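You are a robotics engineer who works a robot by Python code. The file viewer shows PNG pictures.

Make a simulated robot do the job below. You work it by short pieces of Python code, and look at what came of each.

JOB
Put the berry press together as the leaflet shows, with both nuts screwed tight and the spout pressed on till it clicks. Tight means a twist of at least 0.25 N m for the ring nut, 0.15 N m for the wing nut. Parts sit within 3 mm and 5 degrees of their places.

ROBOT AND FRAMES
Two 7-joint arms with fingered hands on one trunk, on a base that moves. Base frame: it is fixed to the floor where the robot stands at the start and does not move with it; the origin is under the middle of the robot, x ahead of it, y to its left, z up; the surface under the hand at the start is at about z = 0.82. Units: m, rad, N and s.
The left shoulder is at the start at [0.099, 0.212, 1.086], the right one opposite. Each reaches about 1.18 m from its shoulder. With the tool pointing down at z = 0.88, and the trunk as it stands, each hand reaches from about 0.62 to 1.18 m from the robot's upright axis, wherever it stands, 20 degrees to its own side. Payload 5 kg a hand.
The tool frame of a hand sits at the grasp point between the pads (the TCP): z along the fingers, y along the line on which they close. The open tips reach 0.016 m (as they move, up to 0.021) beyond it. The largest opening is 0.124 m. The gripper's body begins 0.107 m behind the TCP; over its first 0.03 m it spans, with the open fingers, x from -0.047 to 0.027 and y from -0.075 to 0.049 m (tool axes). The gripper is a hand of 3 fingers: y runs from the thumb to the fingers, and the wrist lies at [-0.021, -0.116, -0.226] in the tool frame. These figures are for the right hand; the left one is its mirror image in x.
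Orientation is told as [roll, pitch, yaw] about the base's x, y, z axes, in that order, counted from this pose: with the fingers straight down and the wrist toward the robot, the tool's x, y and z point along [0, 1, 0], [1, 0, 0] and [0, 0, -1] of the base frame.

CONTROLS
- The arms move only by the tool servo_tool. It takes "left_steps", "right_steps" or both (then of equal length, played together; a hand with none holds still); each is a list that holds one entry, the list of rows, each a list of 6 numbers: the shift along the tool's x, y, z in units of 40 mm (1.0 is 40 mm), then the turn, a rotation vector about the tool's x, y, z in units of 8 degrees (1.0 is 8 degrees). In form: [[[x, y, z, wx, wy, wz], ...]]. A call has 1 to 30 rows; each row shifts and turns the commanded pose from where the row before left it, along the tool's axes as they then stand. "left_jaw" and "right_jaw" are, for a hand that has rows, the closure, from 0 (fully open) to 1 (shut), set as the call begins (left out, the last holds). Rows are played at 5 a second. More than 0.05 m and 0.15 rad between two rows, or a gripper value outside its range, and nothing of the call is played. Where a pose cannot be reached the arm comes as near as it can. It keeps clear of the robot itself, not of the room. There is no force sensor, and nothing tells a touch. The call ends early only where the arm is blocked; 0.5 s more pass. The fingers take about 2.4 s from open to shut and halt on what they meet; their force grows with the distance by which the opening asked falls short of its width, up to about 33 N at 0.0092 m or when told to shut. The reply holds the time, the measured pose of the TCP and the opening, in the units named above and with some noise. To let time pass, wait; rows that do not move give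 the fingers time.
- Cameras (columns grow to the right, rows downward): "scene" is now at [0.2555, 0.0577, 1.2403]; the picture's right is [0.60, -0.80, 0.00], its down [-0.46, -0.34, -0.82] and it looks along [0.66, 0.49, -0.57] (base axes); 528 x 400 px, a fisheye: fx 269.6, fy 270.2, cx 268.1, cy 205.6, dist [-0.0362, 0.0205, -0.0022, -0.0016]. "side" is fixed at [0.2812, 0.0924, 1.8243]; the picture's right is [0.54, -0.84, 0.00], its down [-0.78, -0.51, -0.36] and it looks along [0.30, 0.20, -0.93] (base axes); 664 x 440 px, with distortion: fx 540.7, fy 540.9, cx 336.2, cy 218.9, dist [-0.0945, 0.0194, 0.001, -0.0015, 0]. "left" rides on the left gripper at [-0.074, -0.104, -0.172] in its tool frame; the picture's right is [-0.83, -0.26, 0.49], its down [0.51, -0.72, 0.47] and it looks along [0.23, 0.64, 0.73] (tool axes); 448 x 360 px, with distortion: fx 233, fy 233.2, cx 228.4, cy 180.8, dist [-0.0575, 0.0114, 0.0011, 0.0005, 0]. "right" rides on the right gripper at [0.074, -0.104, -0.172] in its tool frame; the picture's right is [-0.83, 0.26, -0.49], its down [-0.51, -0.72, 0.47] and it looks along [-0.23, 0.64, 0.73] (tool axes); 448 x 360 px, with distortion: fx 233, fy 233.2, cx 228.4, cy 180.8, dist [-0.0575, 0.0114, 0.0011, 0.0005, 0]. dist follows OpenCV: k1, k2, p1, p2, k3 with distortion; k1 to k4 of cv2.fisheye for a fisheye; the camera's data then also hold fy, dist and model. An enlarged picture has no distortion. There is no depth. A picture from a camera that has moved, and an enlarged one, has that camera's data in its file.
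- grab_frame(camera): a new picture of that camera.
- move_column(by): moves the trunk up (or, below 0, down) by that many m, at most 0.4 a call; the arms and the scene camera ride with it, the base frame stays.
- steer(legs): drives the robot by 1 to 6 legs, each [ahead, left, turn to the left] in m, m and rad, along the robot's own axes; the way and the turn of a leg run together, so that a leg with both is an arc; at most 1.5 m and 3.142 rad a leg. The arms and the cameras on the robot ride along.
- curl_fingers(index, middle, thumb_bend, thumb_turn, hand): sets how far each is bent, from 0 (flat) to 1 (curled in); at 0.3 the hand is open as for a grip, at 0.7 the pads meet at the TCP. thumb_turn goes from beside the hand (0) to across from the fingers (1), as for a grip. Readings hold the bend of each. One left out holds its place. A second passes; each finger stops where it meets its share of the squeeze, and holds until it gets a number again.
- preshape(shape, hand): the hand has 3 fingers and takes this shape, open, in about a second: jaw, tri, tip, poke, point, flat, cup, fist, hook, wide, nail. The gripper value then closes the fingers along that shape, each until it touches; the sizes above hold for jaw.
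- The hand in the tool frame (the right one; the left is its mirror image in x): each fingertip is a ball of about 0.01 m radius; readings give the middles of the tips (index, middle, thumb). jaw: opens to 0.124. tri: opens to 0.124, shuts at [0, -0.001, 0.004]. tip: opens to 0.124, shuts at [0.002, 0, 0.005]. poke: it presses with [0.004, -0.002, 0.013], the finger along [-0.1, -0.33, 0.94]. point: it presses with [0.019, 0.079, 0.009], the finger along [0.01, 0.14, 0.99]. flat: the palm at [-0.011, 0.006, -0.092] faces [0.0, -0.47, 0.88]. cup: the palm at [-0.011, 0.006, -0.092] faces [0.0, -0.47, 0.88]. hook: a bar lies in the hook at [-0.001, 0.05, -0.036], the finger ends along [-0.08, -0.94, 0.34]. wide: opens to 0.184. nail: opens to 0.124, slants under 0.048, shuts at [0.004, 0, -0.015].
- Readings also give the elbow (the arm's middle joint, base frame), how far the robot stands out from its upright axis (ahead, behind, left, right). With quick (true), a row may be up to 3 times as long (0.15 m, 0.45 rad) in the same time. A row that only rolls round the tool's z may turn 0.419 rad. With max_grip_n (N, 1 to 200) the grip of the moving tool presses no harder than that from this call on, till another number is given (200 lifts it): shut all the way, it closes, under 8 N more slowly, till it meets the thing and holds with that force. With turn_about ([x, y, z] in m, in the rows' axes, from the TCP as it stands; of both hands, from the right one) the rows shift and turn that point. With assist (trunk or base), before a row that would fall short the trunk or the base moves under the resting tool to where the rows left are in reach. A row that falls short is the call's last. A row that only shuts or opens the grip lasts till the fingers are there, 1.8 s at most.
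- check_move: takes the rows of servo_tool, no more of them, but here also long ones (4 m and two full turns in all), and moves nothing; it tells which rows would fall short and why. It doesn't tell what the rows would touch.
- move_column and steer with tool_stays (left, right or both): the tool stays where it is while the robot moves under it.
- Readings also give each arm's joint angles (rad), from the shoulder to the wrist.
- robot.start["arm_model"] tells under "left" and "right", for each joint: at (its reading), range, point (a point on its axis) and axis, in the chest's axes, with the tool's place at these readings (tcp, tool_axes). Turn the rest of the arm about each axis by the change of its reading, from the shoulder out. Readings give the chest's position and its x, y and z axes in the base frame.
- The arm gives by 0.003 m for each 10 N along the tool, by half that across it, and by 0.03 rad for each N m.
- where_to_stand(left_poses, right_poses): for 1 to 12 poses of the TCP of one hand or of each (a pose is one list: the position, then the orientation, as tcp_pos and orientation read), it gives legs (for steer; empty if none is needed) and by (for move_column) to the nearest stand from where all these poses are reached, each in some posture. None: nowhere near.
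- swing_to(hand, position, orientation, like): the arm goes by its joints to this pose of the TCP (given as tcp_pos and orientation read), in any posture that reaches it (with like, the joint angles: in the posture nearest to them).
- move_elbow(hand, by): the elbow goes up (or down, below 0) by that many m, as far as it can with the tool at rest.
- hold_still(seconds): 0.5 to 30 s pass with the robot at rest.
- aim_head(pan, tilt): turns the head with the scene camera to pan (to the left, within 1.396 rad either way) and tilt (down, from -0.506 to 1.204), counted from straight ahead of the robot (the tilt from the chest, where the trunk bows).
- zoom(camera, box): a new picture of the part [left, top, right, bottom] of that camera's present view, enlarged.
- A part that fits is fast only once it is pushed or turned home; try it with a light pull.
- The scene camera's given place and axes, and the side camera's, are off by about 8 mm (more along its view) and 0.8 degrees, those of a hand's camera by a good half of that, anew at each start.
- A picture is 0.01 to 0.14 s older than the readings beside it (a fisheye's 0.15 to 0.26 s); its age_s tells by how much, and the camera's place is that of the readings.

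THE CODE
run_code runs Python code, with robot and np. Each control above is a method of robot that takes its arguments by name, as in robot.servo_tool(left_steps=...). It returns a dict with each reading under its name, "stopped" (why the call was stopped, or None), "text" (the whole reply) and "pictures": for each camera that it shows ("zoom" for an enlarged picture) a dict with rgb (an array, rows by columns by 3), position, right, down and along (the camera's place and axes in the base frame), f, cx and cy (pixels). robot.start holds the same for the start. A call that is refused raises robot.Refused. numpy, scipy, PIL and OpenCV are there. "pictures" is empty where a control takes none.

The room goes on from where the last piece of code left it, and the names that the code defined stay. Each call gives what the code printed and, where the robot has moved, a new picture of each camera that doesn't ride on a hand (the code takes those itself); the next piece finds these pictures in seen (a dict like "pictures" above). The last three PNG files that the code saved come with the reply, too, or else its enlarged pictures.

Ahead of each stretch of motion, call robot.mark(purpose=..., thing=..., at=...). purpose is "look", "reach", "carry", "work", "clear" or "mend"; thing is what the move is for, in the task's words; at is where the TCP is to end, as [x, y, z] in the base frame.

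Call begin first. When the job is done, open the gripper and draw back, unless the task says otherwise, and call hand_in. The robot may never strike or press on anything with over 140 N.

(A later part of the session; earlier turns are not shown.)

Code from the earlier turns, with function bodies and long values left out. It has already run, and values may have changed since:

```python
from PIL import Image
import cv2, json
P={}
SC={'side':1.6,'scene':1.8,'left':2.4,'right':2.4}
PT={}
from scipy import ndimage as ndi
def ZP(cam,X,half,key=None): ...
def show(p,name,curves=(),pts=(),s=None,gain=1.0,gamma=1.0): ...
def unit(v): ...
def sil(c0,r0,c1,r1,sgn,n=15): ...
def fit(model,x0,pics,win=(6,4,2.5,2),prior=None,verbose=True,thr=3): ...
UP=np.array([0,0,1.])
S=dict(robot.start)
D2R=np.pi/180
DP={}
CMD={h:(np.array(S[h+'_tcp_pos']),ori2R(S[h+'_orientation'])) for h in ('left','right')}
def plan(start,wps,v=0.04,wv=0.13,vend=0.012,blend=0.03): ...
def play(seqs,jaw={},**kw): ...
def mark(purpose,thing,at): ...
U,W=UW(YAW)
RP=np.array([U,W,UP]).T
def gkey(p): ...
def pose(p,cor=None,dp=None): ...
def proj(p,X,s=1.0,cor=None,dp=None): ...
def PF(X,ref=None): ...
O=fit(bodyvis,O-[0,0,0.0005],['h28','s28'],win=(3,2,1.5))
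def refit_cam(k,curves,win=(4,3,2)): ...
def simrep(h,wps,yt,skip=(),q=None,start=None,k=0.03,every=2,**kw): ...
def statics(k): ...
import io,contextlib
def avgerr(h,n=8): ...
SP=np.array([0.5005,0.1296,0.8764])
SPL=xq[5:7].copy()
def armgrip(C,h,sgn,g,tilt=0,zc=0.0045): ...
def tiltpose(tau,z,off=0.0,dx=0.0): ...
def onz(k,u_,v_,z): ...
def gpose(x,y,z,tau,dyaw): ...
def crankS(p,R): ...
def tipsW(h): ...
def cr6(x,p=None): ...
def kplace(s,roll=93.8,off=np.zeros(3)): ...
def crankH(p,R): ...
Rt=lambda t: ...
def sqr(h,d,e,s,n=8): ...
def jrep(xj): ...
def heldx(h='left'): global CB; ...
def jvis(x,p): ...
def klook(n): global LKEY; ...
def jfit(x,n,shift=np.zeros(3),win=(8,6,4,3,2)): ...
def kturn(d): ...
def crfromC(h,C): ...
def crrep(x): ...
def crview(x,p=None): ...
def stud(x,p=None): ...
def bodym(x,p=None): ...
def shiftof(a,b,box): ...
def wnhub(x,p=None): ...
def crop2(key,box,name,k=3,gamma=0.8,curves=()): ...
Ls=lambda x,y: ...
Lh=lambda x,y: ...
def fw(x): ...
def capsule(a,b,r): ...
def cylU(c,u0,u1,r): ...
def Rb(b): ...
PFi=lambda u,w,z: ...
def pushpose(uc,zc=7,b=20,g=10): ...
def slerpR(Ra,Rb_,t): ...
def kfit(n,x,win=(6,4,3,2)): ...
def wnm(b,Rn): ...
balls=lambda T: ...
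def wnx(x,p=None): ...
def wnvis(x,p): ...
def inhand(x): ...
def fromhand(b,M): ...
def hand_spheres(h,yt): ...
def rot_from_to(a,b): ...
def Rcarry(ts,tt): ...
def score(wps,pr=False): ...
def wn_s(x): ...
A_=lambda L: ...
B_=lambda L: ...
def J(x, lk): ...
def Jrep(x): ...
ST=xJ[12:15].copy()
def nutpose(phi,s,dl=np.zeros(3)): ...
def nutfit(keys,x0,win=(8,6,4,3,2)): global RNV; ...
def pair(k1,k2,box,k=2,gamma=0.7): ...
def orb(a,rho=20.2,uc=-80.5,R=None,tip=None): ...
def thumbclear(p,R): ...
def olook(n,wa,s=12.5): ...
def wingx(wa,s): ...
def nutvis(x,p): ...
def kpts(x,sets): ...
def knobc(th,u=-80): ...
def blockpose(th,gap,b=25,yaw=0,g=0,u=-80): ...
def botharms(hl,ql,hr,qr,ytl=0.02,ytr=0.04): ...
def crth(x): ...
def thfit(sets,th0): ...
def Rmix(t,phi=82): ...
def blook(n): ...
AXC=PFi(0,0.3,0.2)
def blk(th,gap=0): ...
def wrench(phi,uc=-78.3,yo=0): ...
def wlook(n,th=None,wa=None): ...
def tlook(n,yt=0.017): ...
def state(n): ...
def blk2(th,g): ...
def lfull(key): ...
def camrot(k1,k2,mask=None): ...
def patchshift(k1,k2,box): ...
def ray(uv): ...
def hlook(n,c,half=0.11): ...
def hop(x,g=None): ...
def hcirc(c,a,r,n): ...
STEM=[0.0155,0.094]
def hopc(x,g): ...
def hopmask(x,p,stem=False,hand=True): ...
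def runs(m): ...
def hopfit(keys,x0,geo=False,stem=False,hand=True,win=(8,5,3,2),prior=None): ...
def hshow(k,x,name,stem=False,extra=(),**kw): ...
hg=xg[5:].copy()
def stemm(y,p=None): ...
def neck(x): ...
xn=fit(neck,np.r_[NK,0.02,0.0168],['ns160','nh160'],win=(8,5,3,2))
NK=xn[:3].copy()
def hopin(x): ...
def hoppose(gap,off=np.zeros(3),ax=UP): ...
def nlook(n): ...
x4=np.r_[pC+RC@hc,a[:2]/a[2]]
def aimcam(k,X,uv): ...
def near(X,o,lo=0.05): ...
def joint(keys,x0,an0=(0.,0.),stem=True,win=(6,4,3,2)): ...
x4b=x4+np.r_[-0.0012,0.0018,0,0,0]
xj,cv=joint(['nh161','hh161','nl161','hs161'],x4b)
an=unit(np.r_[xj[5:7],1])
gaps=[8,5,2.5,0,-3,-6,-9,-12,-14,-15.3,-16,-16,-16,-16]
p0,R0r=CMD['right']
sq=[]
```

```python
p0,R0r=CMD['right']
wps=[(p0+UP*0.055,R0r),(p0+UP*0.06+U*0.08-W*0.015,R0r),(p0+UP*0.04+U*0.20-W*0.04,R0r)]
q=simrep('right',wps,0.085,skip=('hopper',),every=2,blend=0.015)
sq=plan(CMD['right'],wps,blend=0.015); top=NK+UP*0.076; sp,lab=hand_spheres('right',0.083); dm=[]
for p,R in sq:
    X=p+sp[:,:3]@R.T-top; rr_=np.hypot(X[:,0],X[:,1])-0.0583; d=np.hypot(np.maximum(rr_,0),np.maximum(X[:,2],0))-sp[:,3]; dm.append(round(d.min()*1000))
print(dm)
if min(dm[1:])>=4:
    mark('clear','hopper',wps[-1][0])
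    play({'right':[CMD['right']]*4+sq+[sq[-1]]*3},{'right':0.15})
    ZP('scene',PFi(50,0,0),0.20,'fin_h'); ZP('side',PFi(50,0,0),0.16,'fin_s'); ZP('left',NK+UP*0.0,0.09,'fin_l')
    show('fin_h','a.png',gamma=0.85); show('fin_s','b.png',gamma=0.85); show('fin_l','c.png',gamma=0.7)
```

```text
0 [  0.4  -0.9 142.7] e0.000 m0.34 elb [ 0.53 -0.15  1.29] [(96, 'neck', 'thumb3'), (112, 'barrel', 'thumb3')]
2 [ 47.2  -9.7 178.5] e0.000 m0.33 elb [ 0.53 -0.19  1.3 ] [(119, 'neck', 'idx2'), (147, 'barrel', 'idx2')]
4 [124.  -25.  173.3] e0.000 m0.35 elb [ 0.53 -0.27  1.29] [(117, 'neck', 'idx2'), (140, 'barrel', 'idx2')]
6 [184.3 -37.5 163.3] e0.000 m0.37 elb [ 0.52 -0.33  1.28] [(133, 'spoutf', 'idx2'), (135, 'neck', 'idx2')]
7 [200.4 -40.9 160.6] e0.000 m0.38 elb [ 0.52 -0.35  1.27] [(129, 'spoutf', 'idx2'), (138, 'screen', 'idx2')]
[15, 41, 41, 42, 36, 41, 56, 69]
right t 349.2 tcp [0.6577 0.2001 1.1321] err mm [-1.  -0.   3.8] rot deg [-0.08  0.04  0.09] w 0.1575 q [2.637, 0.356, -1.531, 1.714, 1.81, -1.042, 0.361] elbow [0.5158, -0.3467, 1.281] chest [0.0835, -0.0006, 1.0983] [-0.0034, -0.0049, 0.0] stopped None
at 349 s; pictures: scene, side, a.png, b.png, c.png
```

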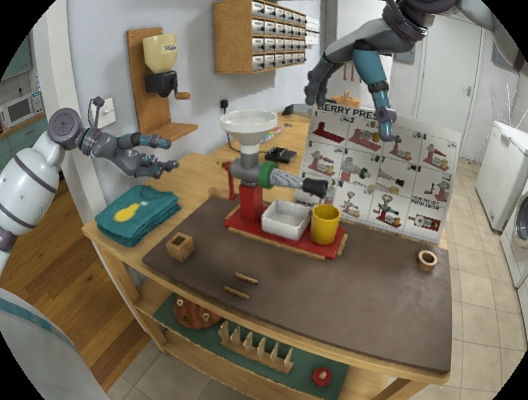

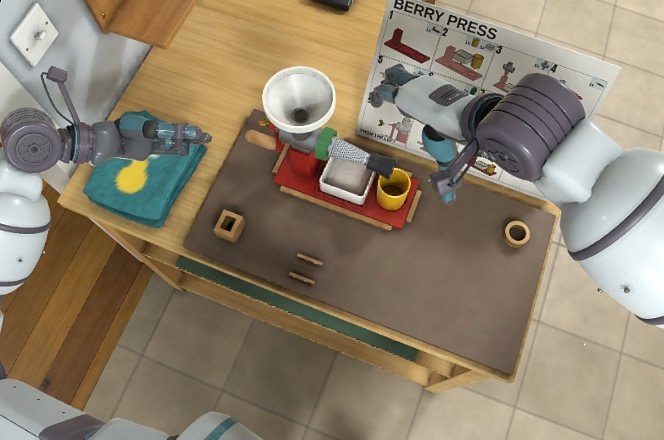

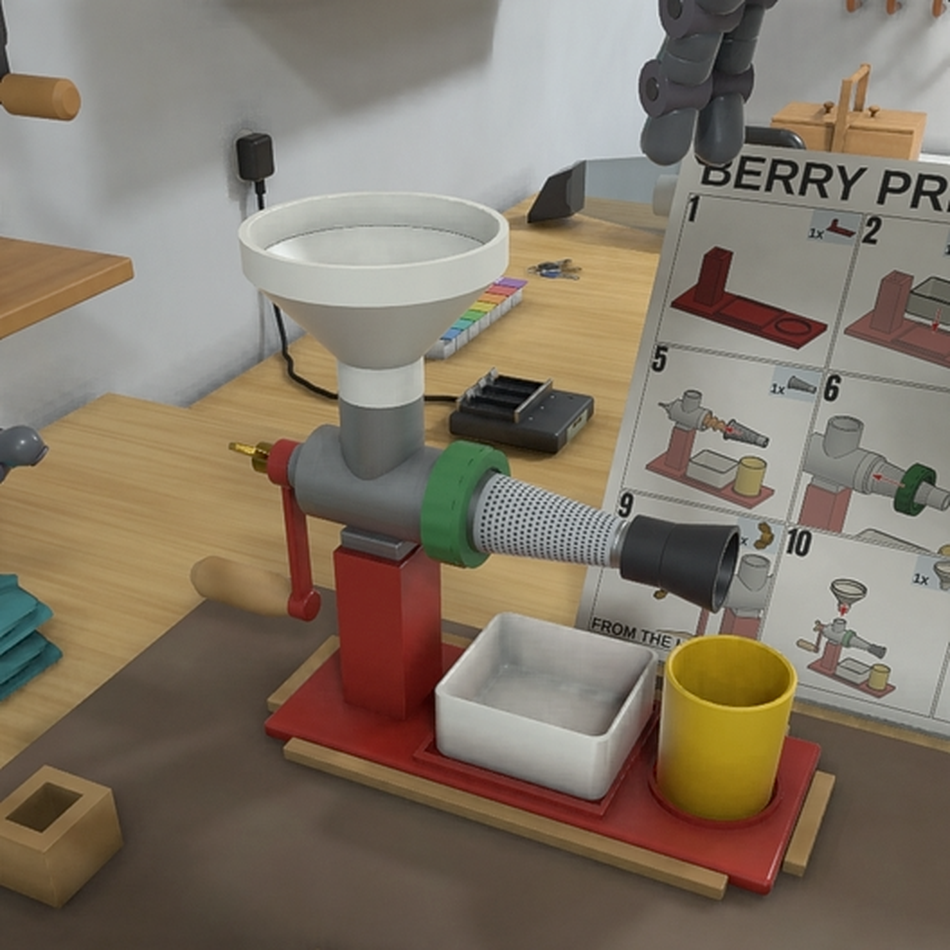

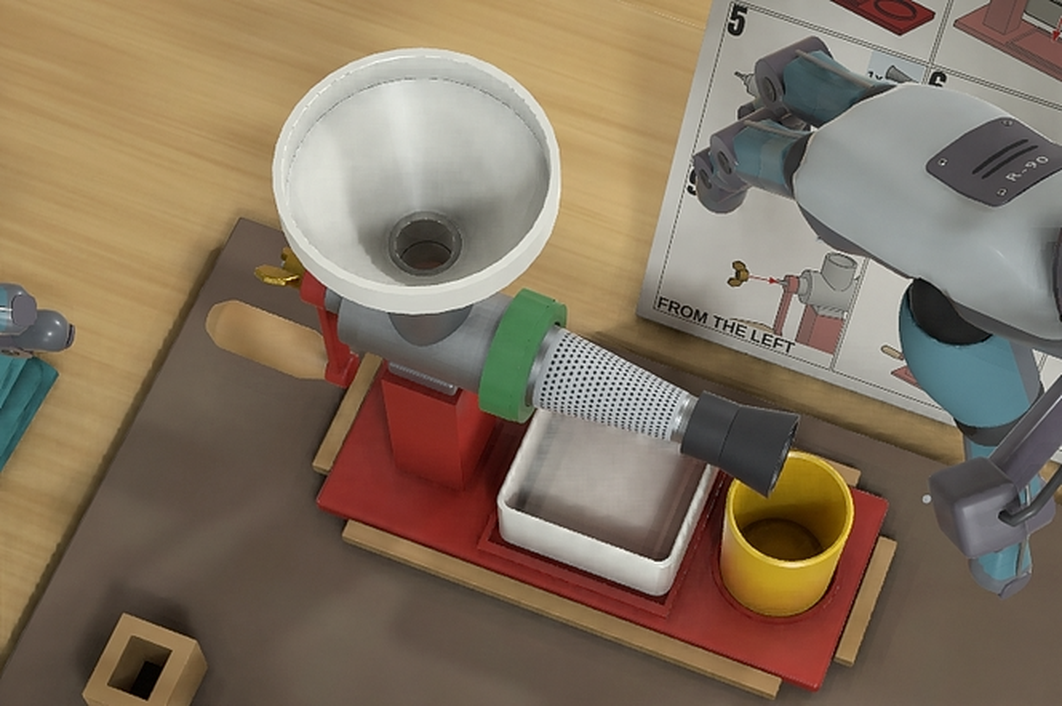

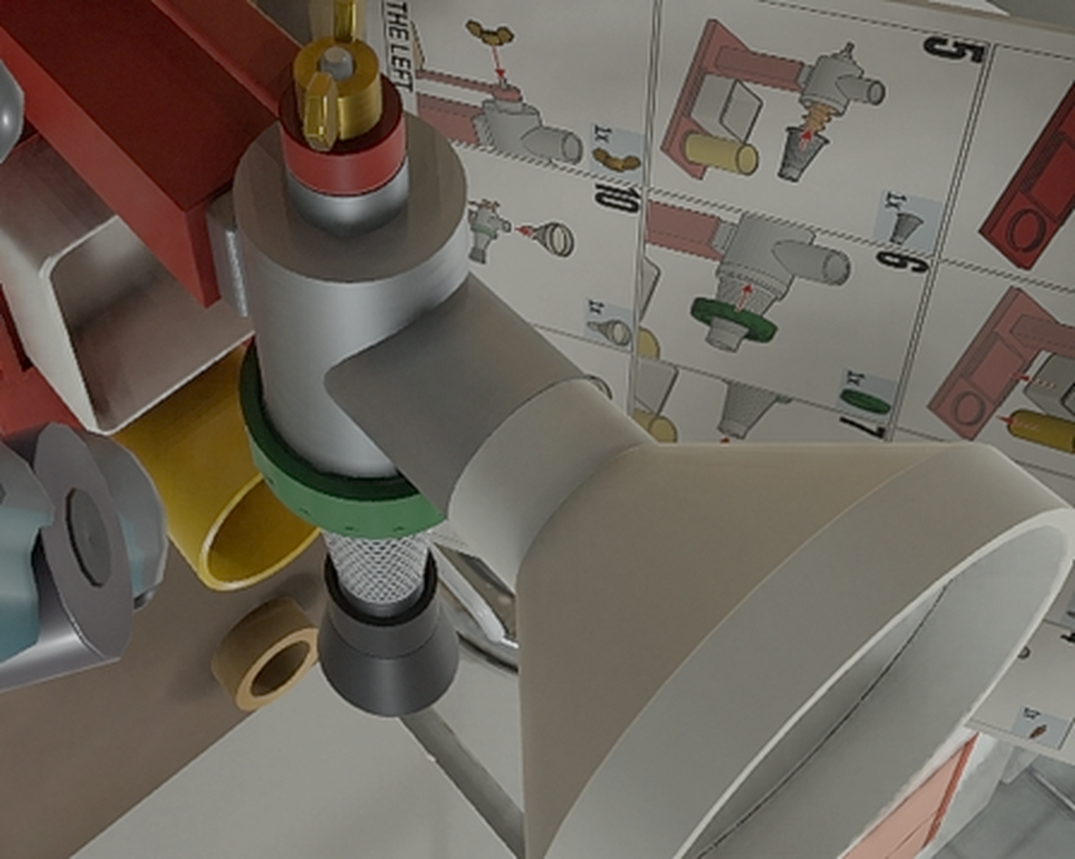

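```python
nlook(163)
aimcam('nl163',NK,(446,400))
xf,cv=joint(['nh163','hh163','hs163'],np.r_[NK+an*hg[9],xj[5:7]],an0=xj[5:7],stem=False)
z=robot.zoom(camera='scene',box=[368,192,448,240])['pictures']['zoom']; z['cam']='scene'; P['lfC']=z; show('lfC','a.png',gamma=0.8)
ZP('side',PFi(85,0,0),0.06,'fin_sp'); show('fin_sp','b.png',gamma=0.8)
ZP('right',PFi(85,0,0),0.10,'fin_r'); show('fin_r','c.png',gamma=0.8)
print(S['left_gripper_width'],S['right_gripper_width'])
```

```text
stem end rel. neck [  0.6  -0.7 -15.4] collar rel. neck [ 0.7 -0.7 -0.1] hopper tilt [0.19 0.31] neck tilt [ 1.06 -0.43]
0.0401 0.1575
at 349 s; pictures: a.png, b.png, c.png
```

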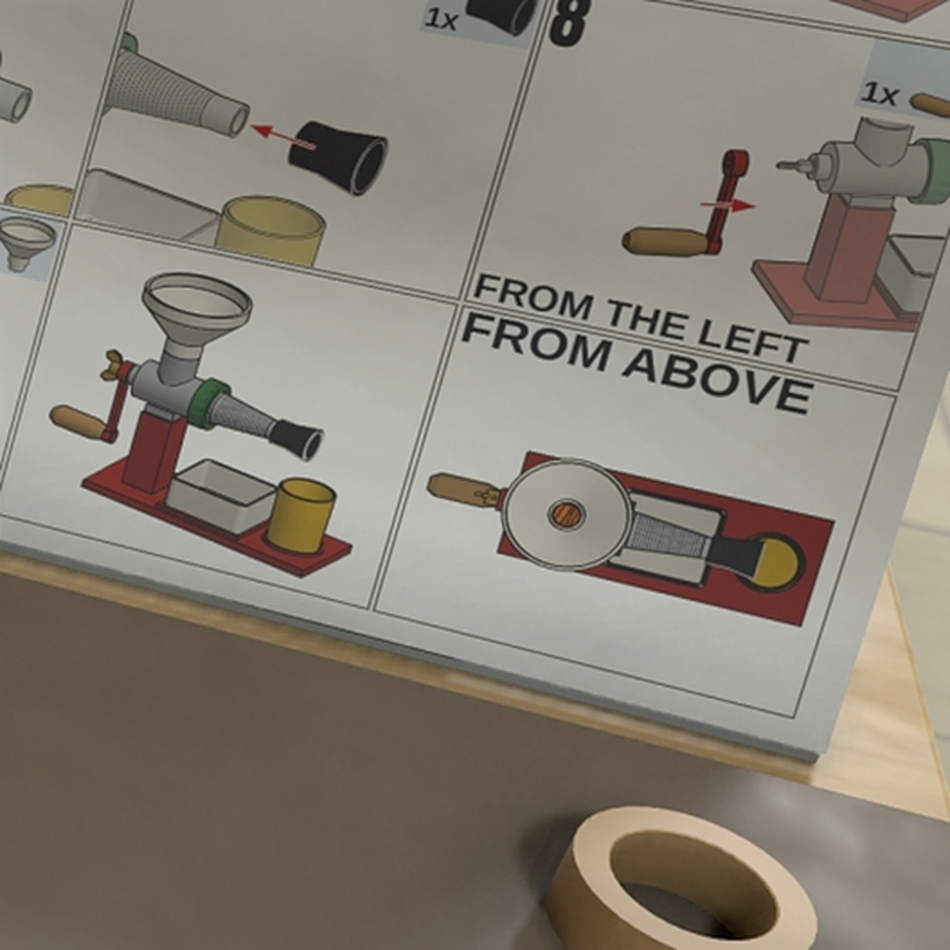

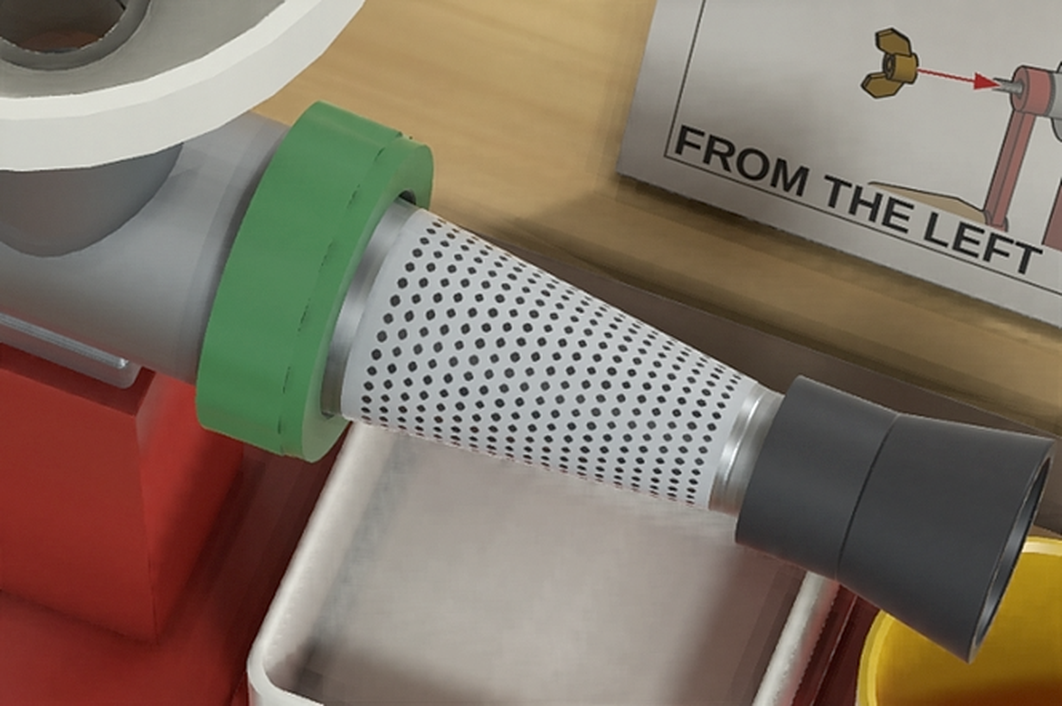

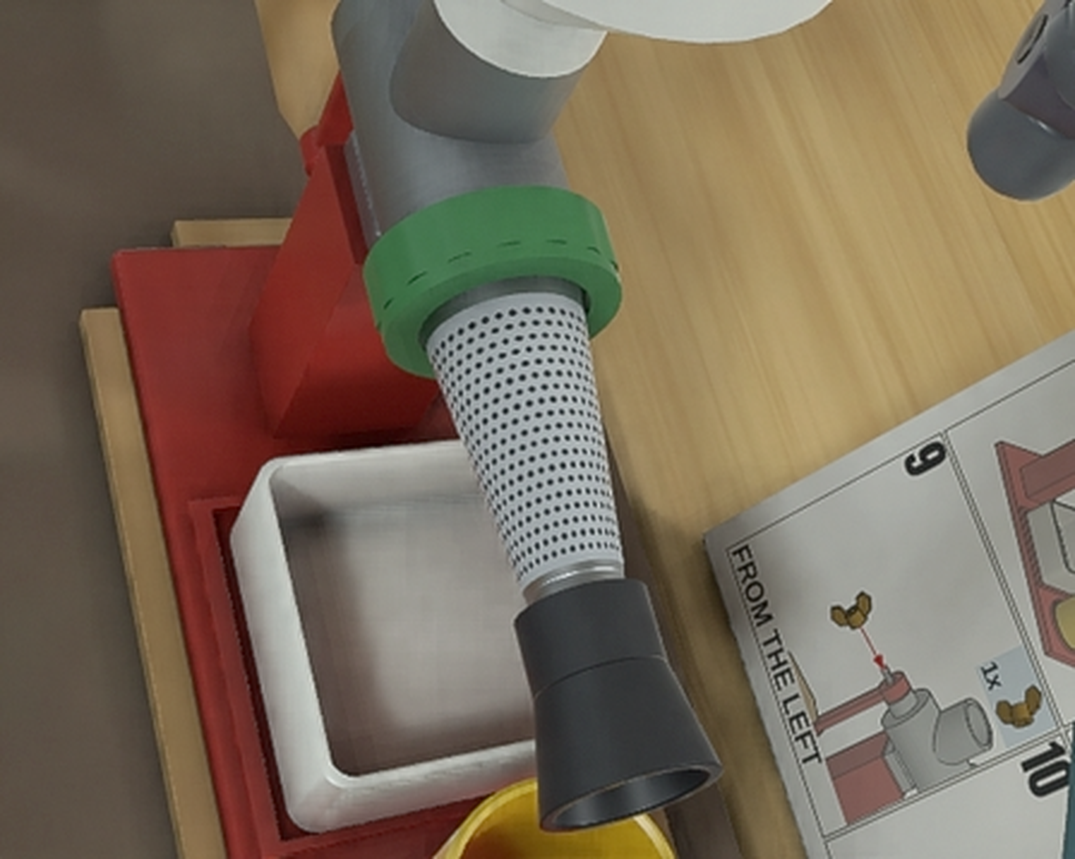

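```python
z=robot.zoom(camera='scene',box=[402,211,444,239])['pictures']['zoom']; z['cam']='scene'; P['lfD']=z; show('lfD','a.png',gamma=0.7)
z=robot.zoom(camera='scene',box=[370,198,404,230])['pictures']['zoom']; z['cam']='scene'; P['lfE']=z; show('lfE','b.png',gamma=0.7)
print([k for k in P if isinstance(k,str)][:400])
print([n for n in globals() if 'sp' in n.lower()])
```

```text
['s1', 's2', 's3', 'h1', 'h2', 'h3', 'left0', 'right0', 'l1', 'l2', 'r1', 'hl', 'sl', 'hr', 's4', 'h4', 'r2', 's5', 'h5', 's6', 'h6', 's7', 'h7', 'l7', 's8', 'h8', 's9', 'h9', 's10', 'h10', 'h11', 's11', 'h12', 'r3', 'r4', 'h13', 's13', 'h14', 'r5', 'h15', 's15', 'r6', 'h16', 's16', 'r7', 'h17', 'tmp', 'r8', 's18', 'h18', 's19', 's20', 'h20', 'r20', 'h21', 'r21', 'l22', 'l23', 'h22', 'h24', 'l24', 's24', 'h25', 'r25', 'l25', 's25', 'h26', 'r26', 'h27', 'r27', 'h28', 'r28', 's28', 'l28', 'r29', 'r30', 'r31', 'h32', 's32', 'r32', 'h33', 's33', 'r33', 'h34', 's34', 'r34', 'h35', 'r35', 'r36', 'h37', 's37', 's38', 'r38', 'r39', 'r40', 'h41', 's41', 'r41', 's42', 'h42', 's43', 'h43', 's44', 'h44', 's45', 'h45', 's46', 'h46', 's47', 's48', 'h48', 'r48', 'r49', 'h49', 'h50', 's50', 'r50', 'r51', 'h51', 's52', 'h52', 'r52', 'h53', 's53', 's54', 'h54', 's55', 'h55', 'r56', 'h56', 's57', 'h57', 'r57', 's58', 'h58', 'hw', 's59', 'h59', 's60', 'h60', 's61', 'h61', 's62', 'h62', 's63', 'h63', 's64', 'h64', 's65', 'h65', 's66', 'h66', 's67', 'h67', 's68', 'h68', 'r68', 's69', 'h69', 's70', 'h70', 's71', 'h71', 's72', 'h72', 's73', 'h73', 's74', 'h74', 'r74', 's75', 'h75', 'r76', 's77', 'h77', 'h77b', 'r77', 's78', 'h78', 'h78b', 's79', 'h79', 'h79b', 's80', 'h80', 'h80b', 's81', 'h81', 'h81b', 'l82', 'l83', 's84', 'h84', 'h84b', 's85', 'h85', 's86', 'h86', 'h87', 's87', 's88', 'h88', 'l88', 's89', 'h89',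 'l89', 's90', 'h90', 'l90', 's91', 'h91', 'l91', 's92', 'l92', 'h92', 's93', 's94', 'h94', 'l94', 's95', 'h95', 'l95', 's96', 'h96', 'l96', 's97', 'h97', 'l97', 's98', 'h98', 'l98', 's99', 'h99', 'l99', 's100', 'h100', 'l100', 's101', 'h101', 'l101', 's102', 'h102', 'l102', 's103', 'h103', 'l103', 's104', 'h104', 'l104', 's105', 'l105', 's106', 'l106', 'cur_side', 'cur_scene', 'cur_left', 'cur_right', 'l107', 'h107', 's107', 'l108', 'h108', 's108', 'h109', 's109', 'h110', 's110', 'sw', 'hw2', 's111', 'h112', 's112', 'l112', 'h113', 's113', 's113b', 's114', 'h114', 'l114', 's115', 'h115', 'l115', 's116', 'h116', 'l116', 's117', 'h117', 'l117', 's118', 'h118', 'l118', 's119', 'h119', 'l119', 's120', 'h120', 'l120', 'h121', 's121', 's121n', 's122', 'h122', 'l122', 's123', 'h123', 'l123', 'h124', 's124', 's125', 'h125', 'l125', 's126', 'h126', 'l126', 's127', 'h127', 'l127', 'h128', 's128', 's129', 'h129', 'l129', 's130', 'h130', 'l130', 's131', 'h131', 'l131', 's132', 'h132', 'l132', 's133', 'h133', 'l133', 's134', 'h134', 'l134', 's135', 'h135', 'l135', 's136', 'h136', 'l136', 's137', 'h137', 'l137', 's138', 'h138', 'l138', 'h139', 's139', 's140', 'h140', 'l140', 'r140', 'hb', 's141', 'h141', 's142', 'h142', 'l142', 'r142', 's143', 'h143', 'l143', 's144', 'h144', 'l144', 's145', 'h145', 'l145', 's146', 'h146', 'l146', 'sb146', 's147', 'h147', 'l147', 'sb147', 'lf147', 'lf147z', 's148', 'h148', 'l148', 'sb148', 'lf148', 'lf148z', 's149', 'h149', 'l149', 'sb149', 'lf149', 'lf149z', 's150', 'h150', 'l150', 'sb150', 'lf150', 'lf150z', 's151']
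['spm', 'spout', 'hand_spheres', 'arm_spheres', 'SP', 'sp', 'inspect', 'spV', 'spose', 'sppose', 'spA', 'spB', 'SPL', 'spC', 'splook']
at 349 s; pictures: a.png, b.png
```

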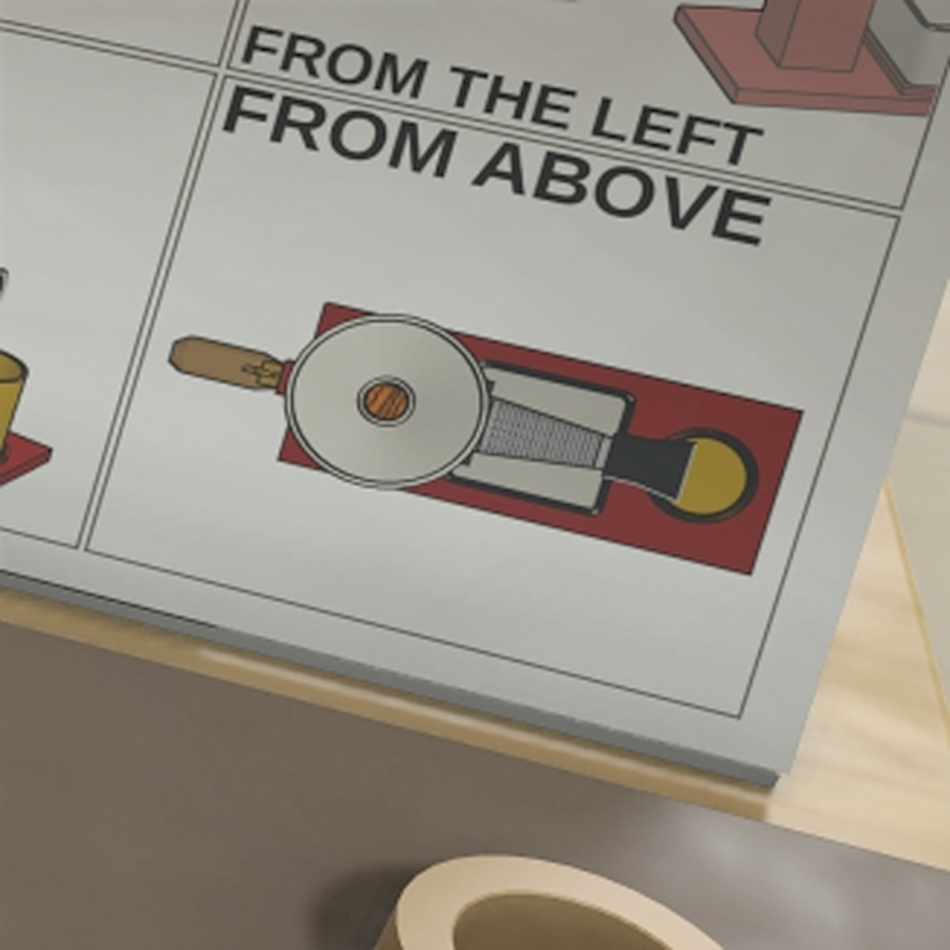

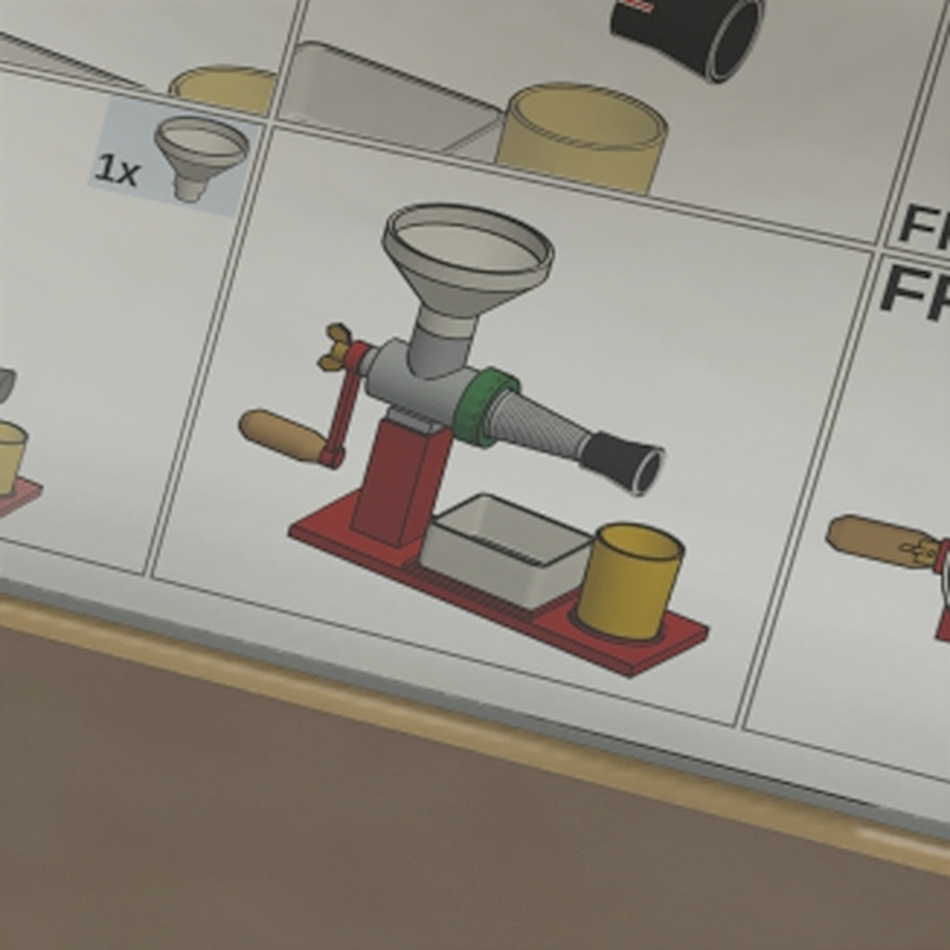

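```python
im=np.array(Image.open('a.png'))
src=np.float32([(325,302),(802,411),(751,574),(279,460)]); dst=np.float32([(250,60),(1370,60),(1370,480),(250,480)])
Hm=cv2.getPerspectiveTransform(src,dst); w_=cv2.warpPerspective(im,Hm,(1400,540),flags=cv2.INTER_CUBIC)
for x in range(0,1400,50): cv2.line(w_,(x,0),(x,12 if x%100 else 24),(0,0,255),1)
Image.fromarray(w_).save('b.png')
g_=w_[255:285].astype(float).mean((0,2)); d=np.abs(np.gradient(ndi.gaussian_filter1d(g_,1.2)))
from scipy.signal import find_peaks
print('edges',[(int(i),int(g_[i])) for i in find_peaks(d,height=3)[0]])
print(SP,SPL)
```

```text
edges [(101, 98), (193, 75), (202, 74), (209, 76), (218, 111), (228, 115), (236, 121), (385, 121), (392, 107), (401, 86), (410, 75), (422, 85), (431, 87), (448, 91), (473, 83), (481, 84), (489, 90), (499, 70), (507, 93), (515, 114), (523, 117), (671, 110), (679, 109), (688, 123), (697, 109), (708, 126), (749, 116), (755, 116), (762, 116), (801, 114), (839, 115), (846, 118), (885, 116), (917, 113), (923, 112), (937, 118), (953, 97), (961, 103), (980, 93), (1160, 96), (1170, 117), (1296, 78), (1363, 65), (1372, 120)]
[0.5005 0.1296 0.8764] [0.0182 0.0441]
at 349 s; pictures: b.png
```

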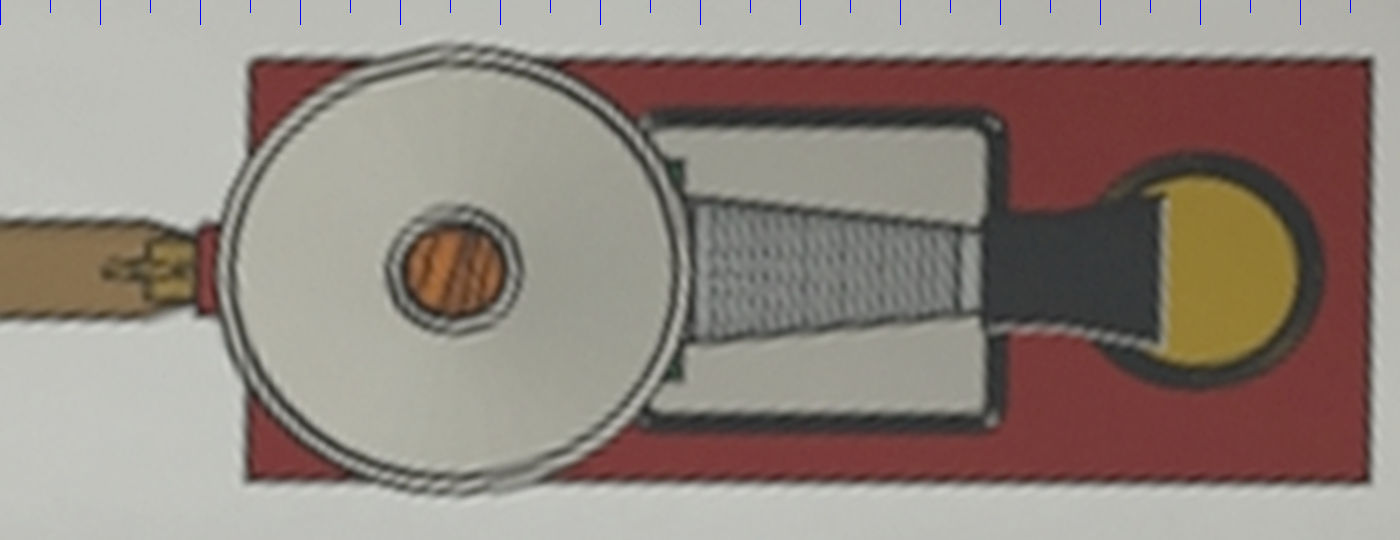

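```python
dst=np.float32([(400,60),(1520,60),(1520,480),(400,480)])
Hm=cv2.getPerspectiveTransform(src,dst); w_=cv2.warpPerspective(im,Hm,(800,540),flags=cv2.INTER_CUBIC)
w2=cv2.resize(w_[170:370,40:480],None,fx=3,fy=3,interpolation=cv2.INTER_CUBIC)
for u in range(-135,-35,5):
    x=int(round((606+u*4.05-40)*3)); cv2.line(w2,(x,0),(x,14 if u%10 else 30),(0,0,255),1)
    if u%10==0: cv2.putText(w2,str(u),(x-22,50),0,0.55,(0,0,255),1)
Image.fromarray(w2).save('a.png')
ZP('scene',PFi(-70,0,-30),0.075,'fin_c')
with contextlib.redirect_stdout(io.StringIO()): refit_cam('fin_c',statics(0)[5:])
show('fin_c','b.png',crth(np.array([-2,-61.3,0,0.2,0,0]))+wnx(wingx(132,15.1)),gamma=0.8)
show('sb154','c.png',crth(np.array([-2,-61.3,0,0.2,0,0]))+wnx(wingx(132,15.1)),gamma=0.8)
```

```text
at 349 s; pictures: a.png, b.png, c.png
```

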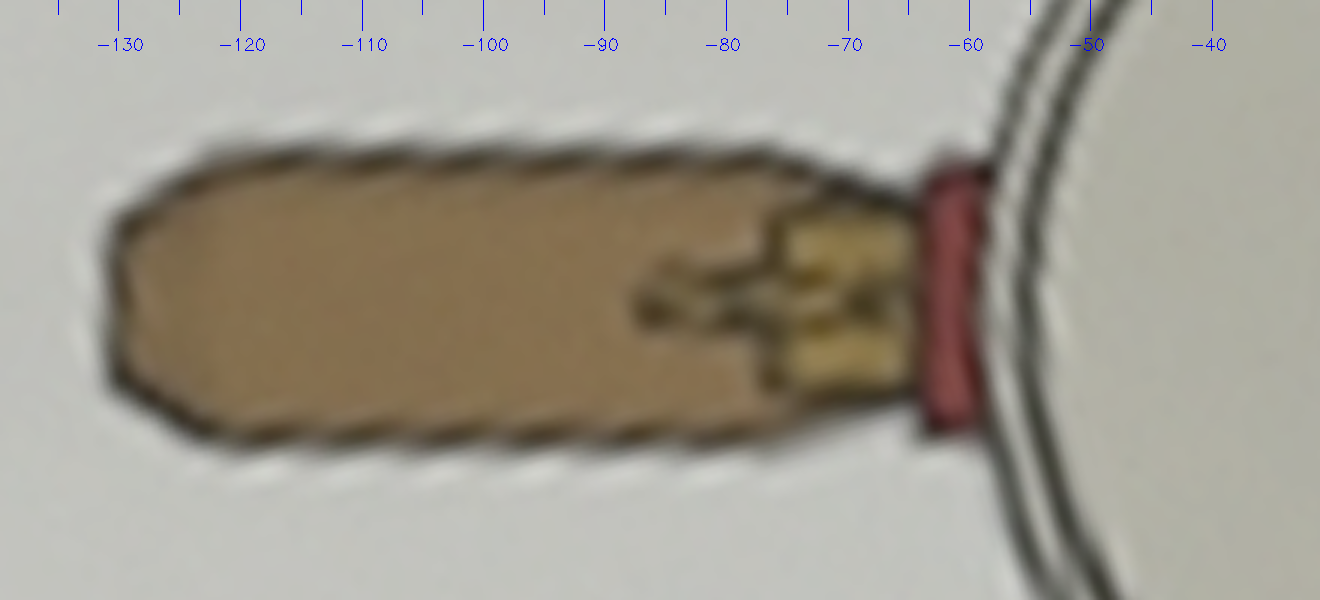

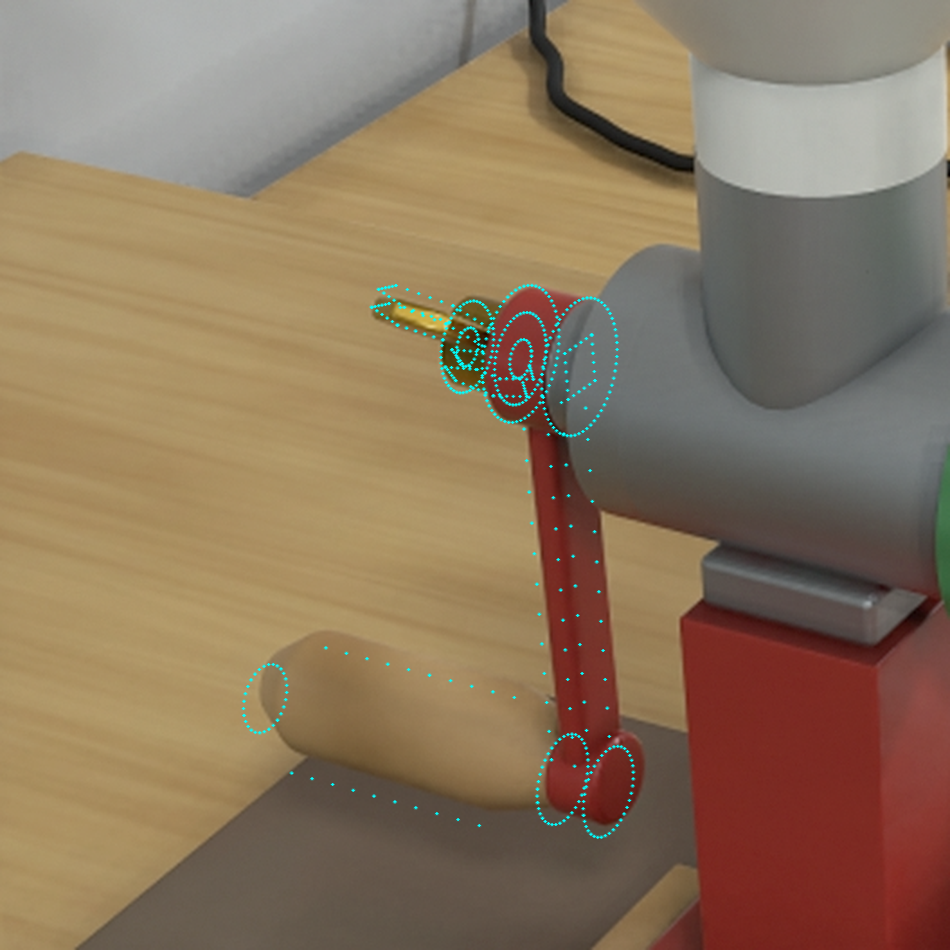

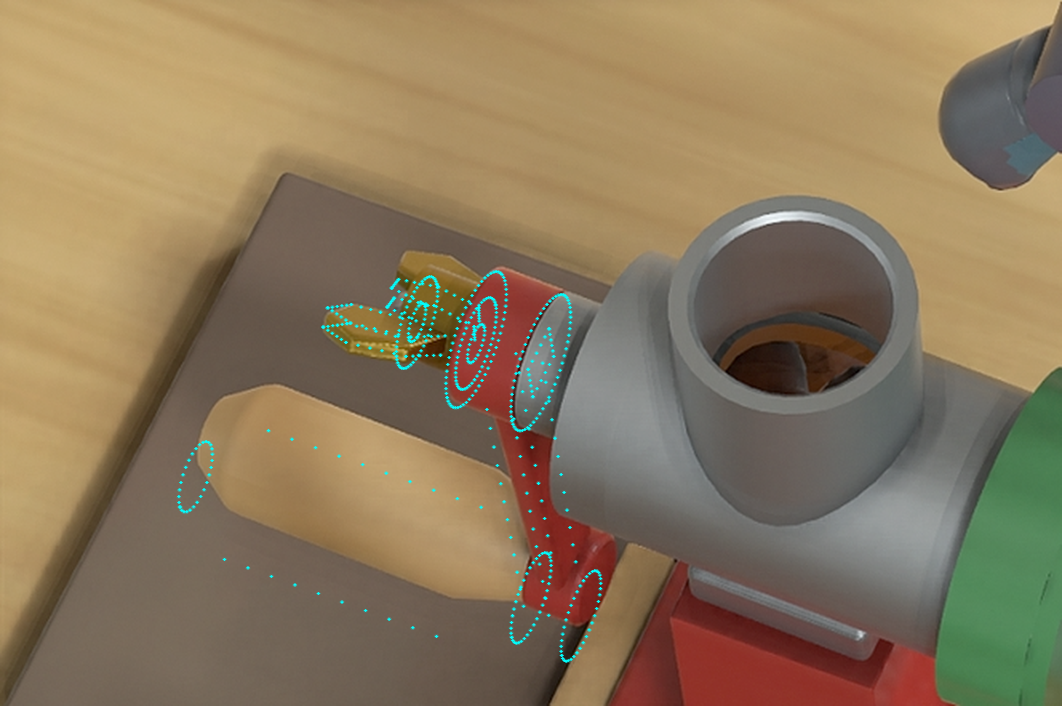

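```python
print({k:PF(v).tolist() for k,v in PT.items() if np.ndim(v)==1 and len(v)==3})
print('ST',PF(ST),'AXC',PF(AXC))
def covers(k,X,m=25):
    p=P[k]
    if not isinstance(p,dict) or 'dist' in p and p.get('dist') is not None and len(p['dist'])>0 and np.any(p['dist']): return False
    try: uv=proj(p,X)
    except Exception: return False
    H,W_=p['rgb'].shape[:2]; o,R=pose(p)
    return (X-o)@R[:,2]>0 and m<uv[0]<W_-m and m<uv[1]<H-m
ks=[k for k in P if isinstance(k,str) and isinstance(P[k],dict) and P[k].get('cam')=='side' and covers(k,PFi(-65,0,0))]
print([(k,round(P[k]['f'])) for k in ks])
```

```text
{'post_BL': [-18.7, 21.2, -30.3], 'post_BR': [18.6, 21.5, -30.4], 'post_FR': [19.3, -22.1, -30.4], 'post_FL': [-18.4, -22.4, -30.2], 'sock_BL': [-10.7, 12.7, -30.2], 'sock_BR': [10.1, 12.7, -30.3], 'sock_FR': [10.6, -13.9, -30.1], 'sock_FL': [-10.2, -13.7, -30.2], 'crankhole': [-83.6, -97.4, -122.9], 'knobtop': [0.0, -115.6, -57.1], 'neck': [-85.0, -176.9, -18.5], 'tray_FL': [37.6, -49.3, -121.9], 'tray_FR': [139.4, -48.7, -121.9], 'tray_BR': [138.8, 48.2, -122.0], 'screen_top': [109.5, -127.9, -40.5], 'mat_BL': [-160.8, 88.1, -135.9], 'cleatF_R': [203.5, -65.8, -128.3], 'cleatR_B': [232.5, 34.8, -128.4], 'cleatB_R': [202.8, 65.3, -128.4], 'leaf_TR': [481.1, 272.4, 111.5], 'leaf_4TR': [471.5, 255.8, 85.0], 'leaf_x23': [268.4, 209.4, 11.7], 'leaf_x11': [371.3, 124.3, -141.8], 'leaf_9BL': [67.3, 121.7, -139.6], 'leaf_x9': [168.5, 121.9, -138.8], 'discL': [-155.2, -246.0, 325.9], 'thumbL': [-162.3, -189.8, 108.5], 'idxL': [-127.3, -48.1, 106.3], 'shelf': [-328.5, 80.8, -2.3], 'matFL': [-159.7, -241.4, -135.9], 'foot': [-65.8, -199.4, -134.7], 'wing': [369.7, -168.0, -124.5], 'discR': [330.8, -95.4, 197.1], 'idxR': [243.5, 74.1, -18.9], 'spout_top': [240.1, -209.4, -91.6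], 'aug_end': [194.0, -196.3, -116.3], 'aug_tip': [-6.7, -196.5, -117.2]}
ST [-76.4  -0.2  -0.7] AXC [0.  0.3 0.2]
[('s25', 3179), ('s28', 3465), ('s34', 3453), ('s38', 2836), ('s44', 3465), ('s86', 8137), ('s87', 873), ('s90', 4499), ('s100', 4393), ('s101', 5460), ('s102', 5460), ('s103', 5460), ('s104', 5460), ('s105', 4346), ('s106', 4346), ('s107', 2777), ('s108', 2489), ('s109', 2489), ('s110', 4875), ('s111', 4875), ('s112', 4389), ('s113', 2489), ('s113b', 5327), ('s118', 5430), ('s119', 5440), ('s120', 5440), ('s121', 2489), ('s122', 5440), ('s123', 5440), ('s124', 2489), ('s125', 5440), ('s126', 5440), ('s127', 5440), ('s128', 2489), ('s129', 5440), ('s130', 5440), ('s131', 5440), ('s132', 5440), ('s133', 5440), ('s134', 5440), ('s135', 5440), ('s136', 5440), ('s137', 5440), ('s138', 5440), ('s139', 2489), ('s140', 2909), ('s141', 5307), ('s142', 2909), ('s143', 6836), ('s144', 5998), ('s145', 5998), ('s146', 5998), ('sb146', 2909), ('s147', 5998), ('sb147', 2909), ('s148', 5998), ('sb148', 2909), ('s149', 5998), ('sb149', 2909), ('s150', 5998), ('sb150', 2909), ('s151', 7258), ('s153', 5998), ('sb153', 2909), ('sb154', 3608), ('hs161', 2119), ('hs162', 2119), ('fin_s', 1319), ('hs163', 2119)]
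at 349 s; pictures: none, as the robot has not moved
```

```python
def rect(k,u0=-95,u1=-25,v=22,s=14,zc=0.0):
    p=P[k]; o=pose(p)[0]; d=unit(o-PFi(-60,0,0)); d=unit(d-U*(d@U)); e=np.cross(d,U)
    uu,vv=np.meshgrid(np.arange(u0*s,u1*s)/s,np.arange(-v*s,v*s)/s); X=O+uu[...,None]*U/1000-vv[...,None]*e/1000
    uv=proj(p,X).astype(np.float32); a=cv2.remap(np.asarray(p['rgb']),uv[...,0],uv[...,1],cv2.INTER_CUBIC); a=((a/255.)**0.75*255).astype(np.uint8).copy()
    for u in range(u0,u1,5):
        x=int((u-u0)*s); cv2.line(a,(x,0),(x,10 if u%10 else 22),(0,0,255),1)
        if u%10==0: cv2.putText(a,str(u),(x-18,38),0,0.45,(0,0,255),1)
    x=int((-76.4-u0)*s); cv2.line(a,(x,0),(x,a.shape[0]),(0,255,255),1); cv2.putText(a,k,(5,a.shape[0]-8),0,0.6,(255,0,0),2); return a
T_=[rect(k,s=9,v=17) for k in('s44','s86','s101','s110','s113b','sb154')]
Image.fromarray(np.vstack([np.hstack(T_[i:i+2]) for i in(0,2,4)])).save('a.png')
z=robot.zoom(camera='side',box=[358,95,418,145])['pictures']['zoom']; z['cam']='side'; P['lf9']=z; show('lf9','b.png',gamma=0.8)
z=robot.zoom(camera='scene',box=[412,178,452,214])['pictures']['zoom']; z['cam']='scene'; P['lf8']=z; show('lf8','c.png',gamma=0.7)
```

```text
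at 349 s; pictures: a.png, b.png, c.png
```

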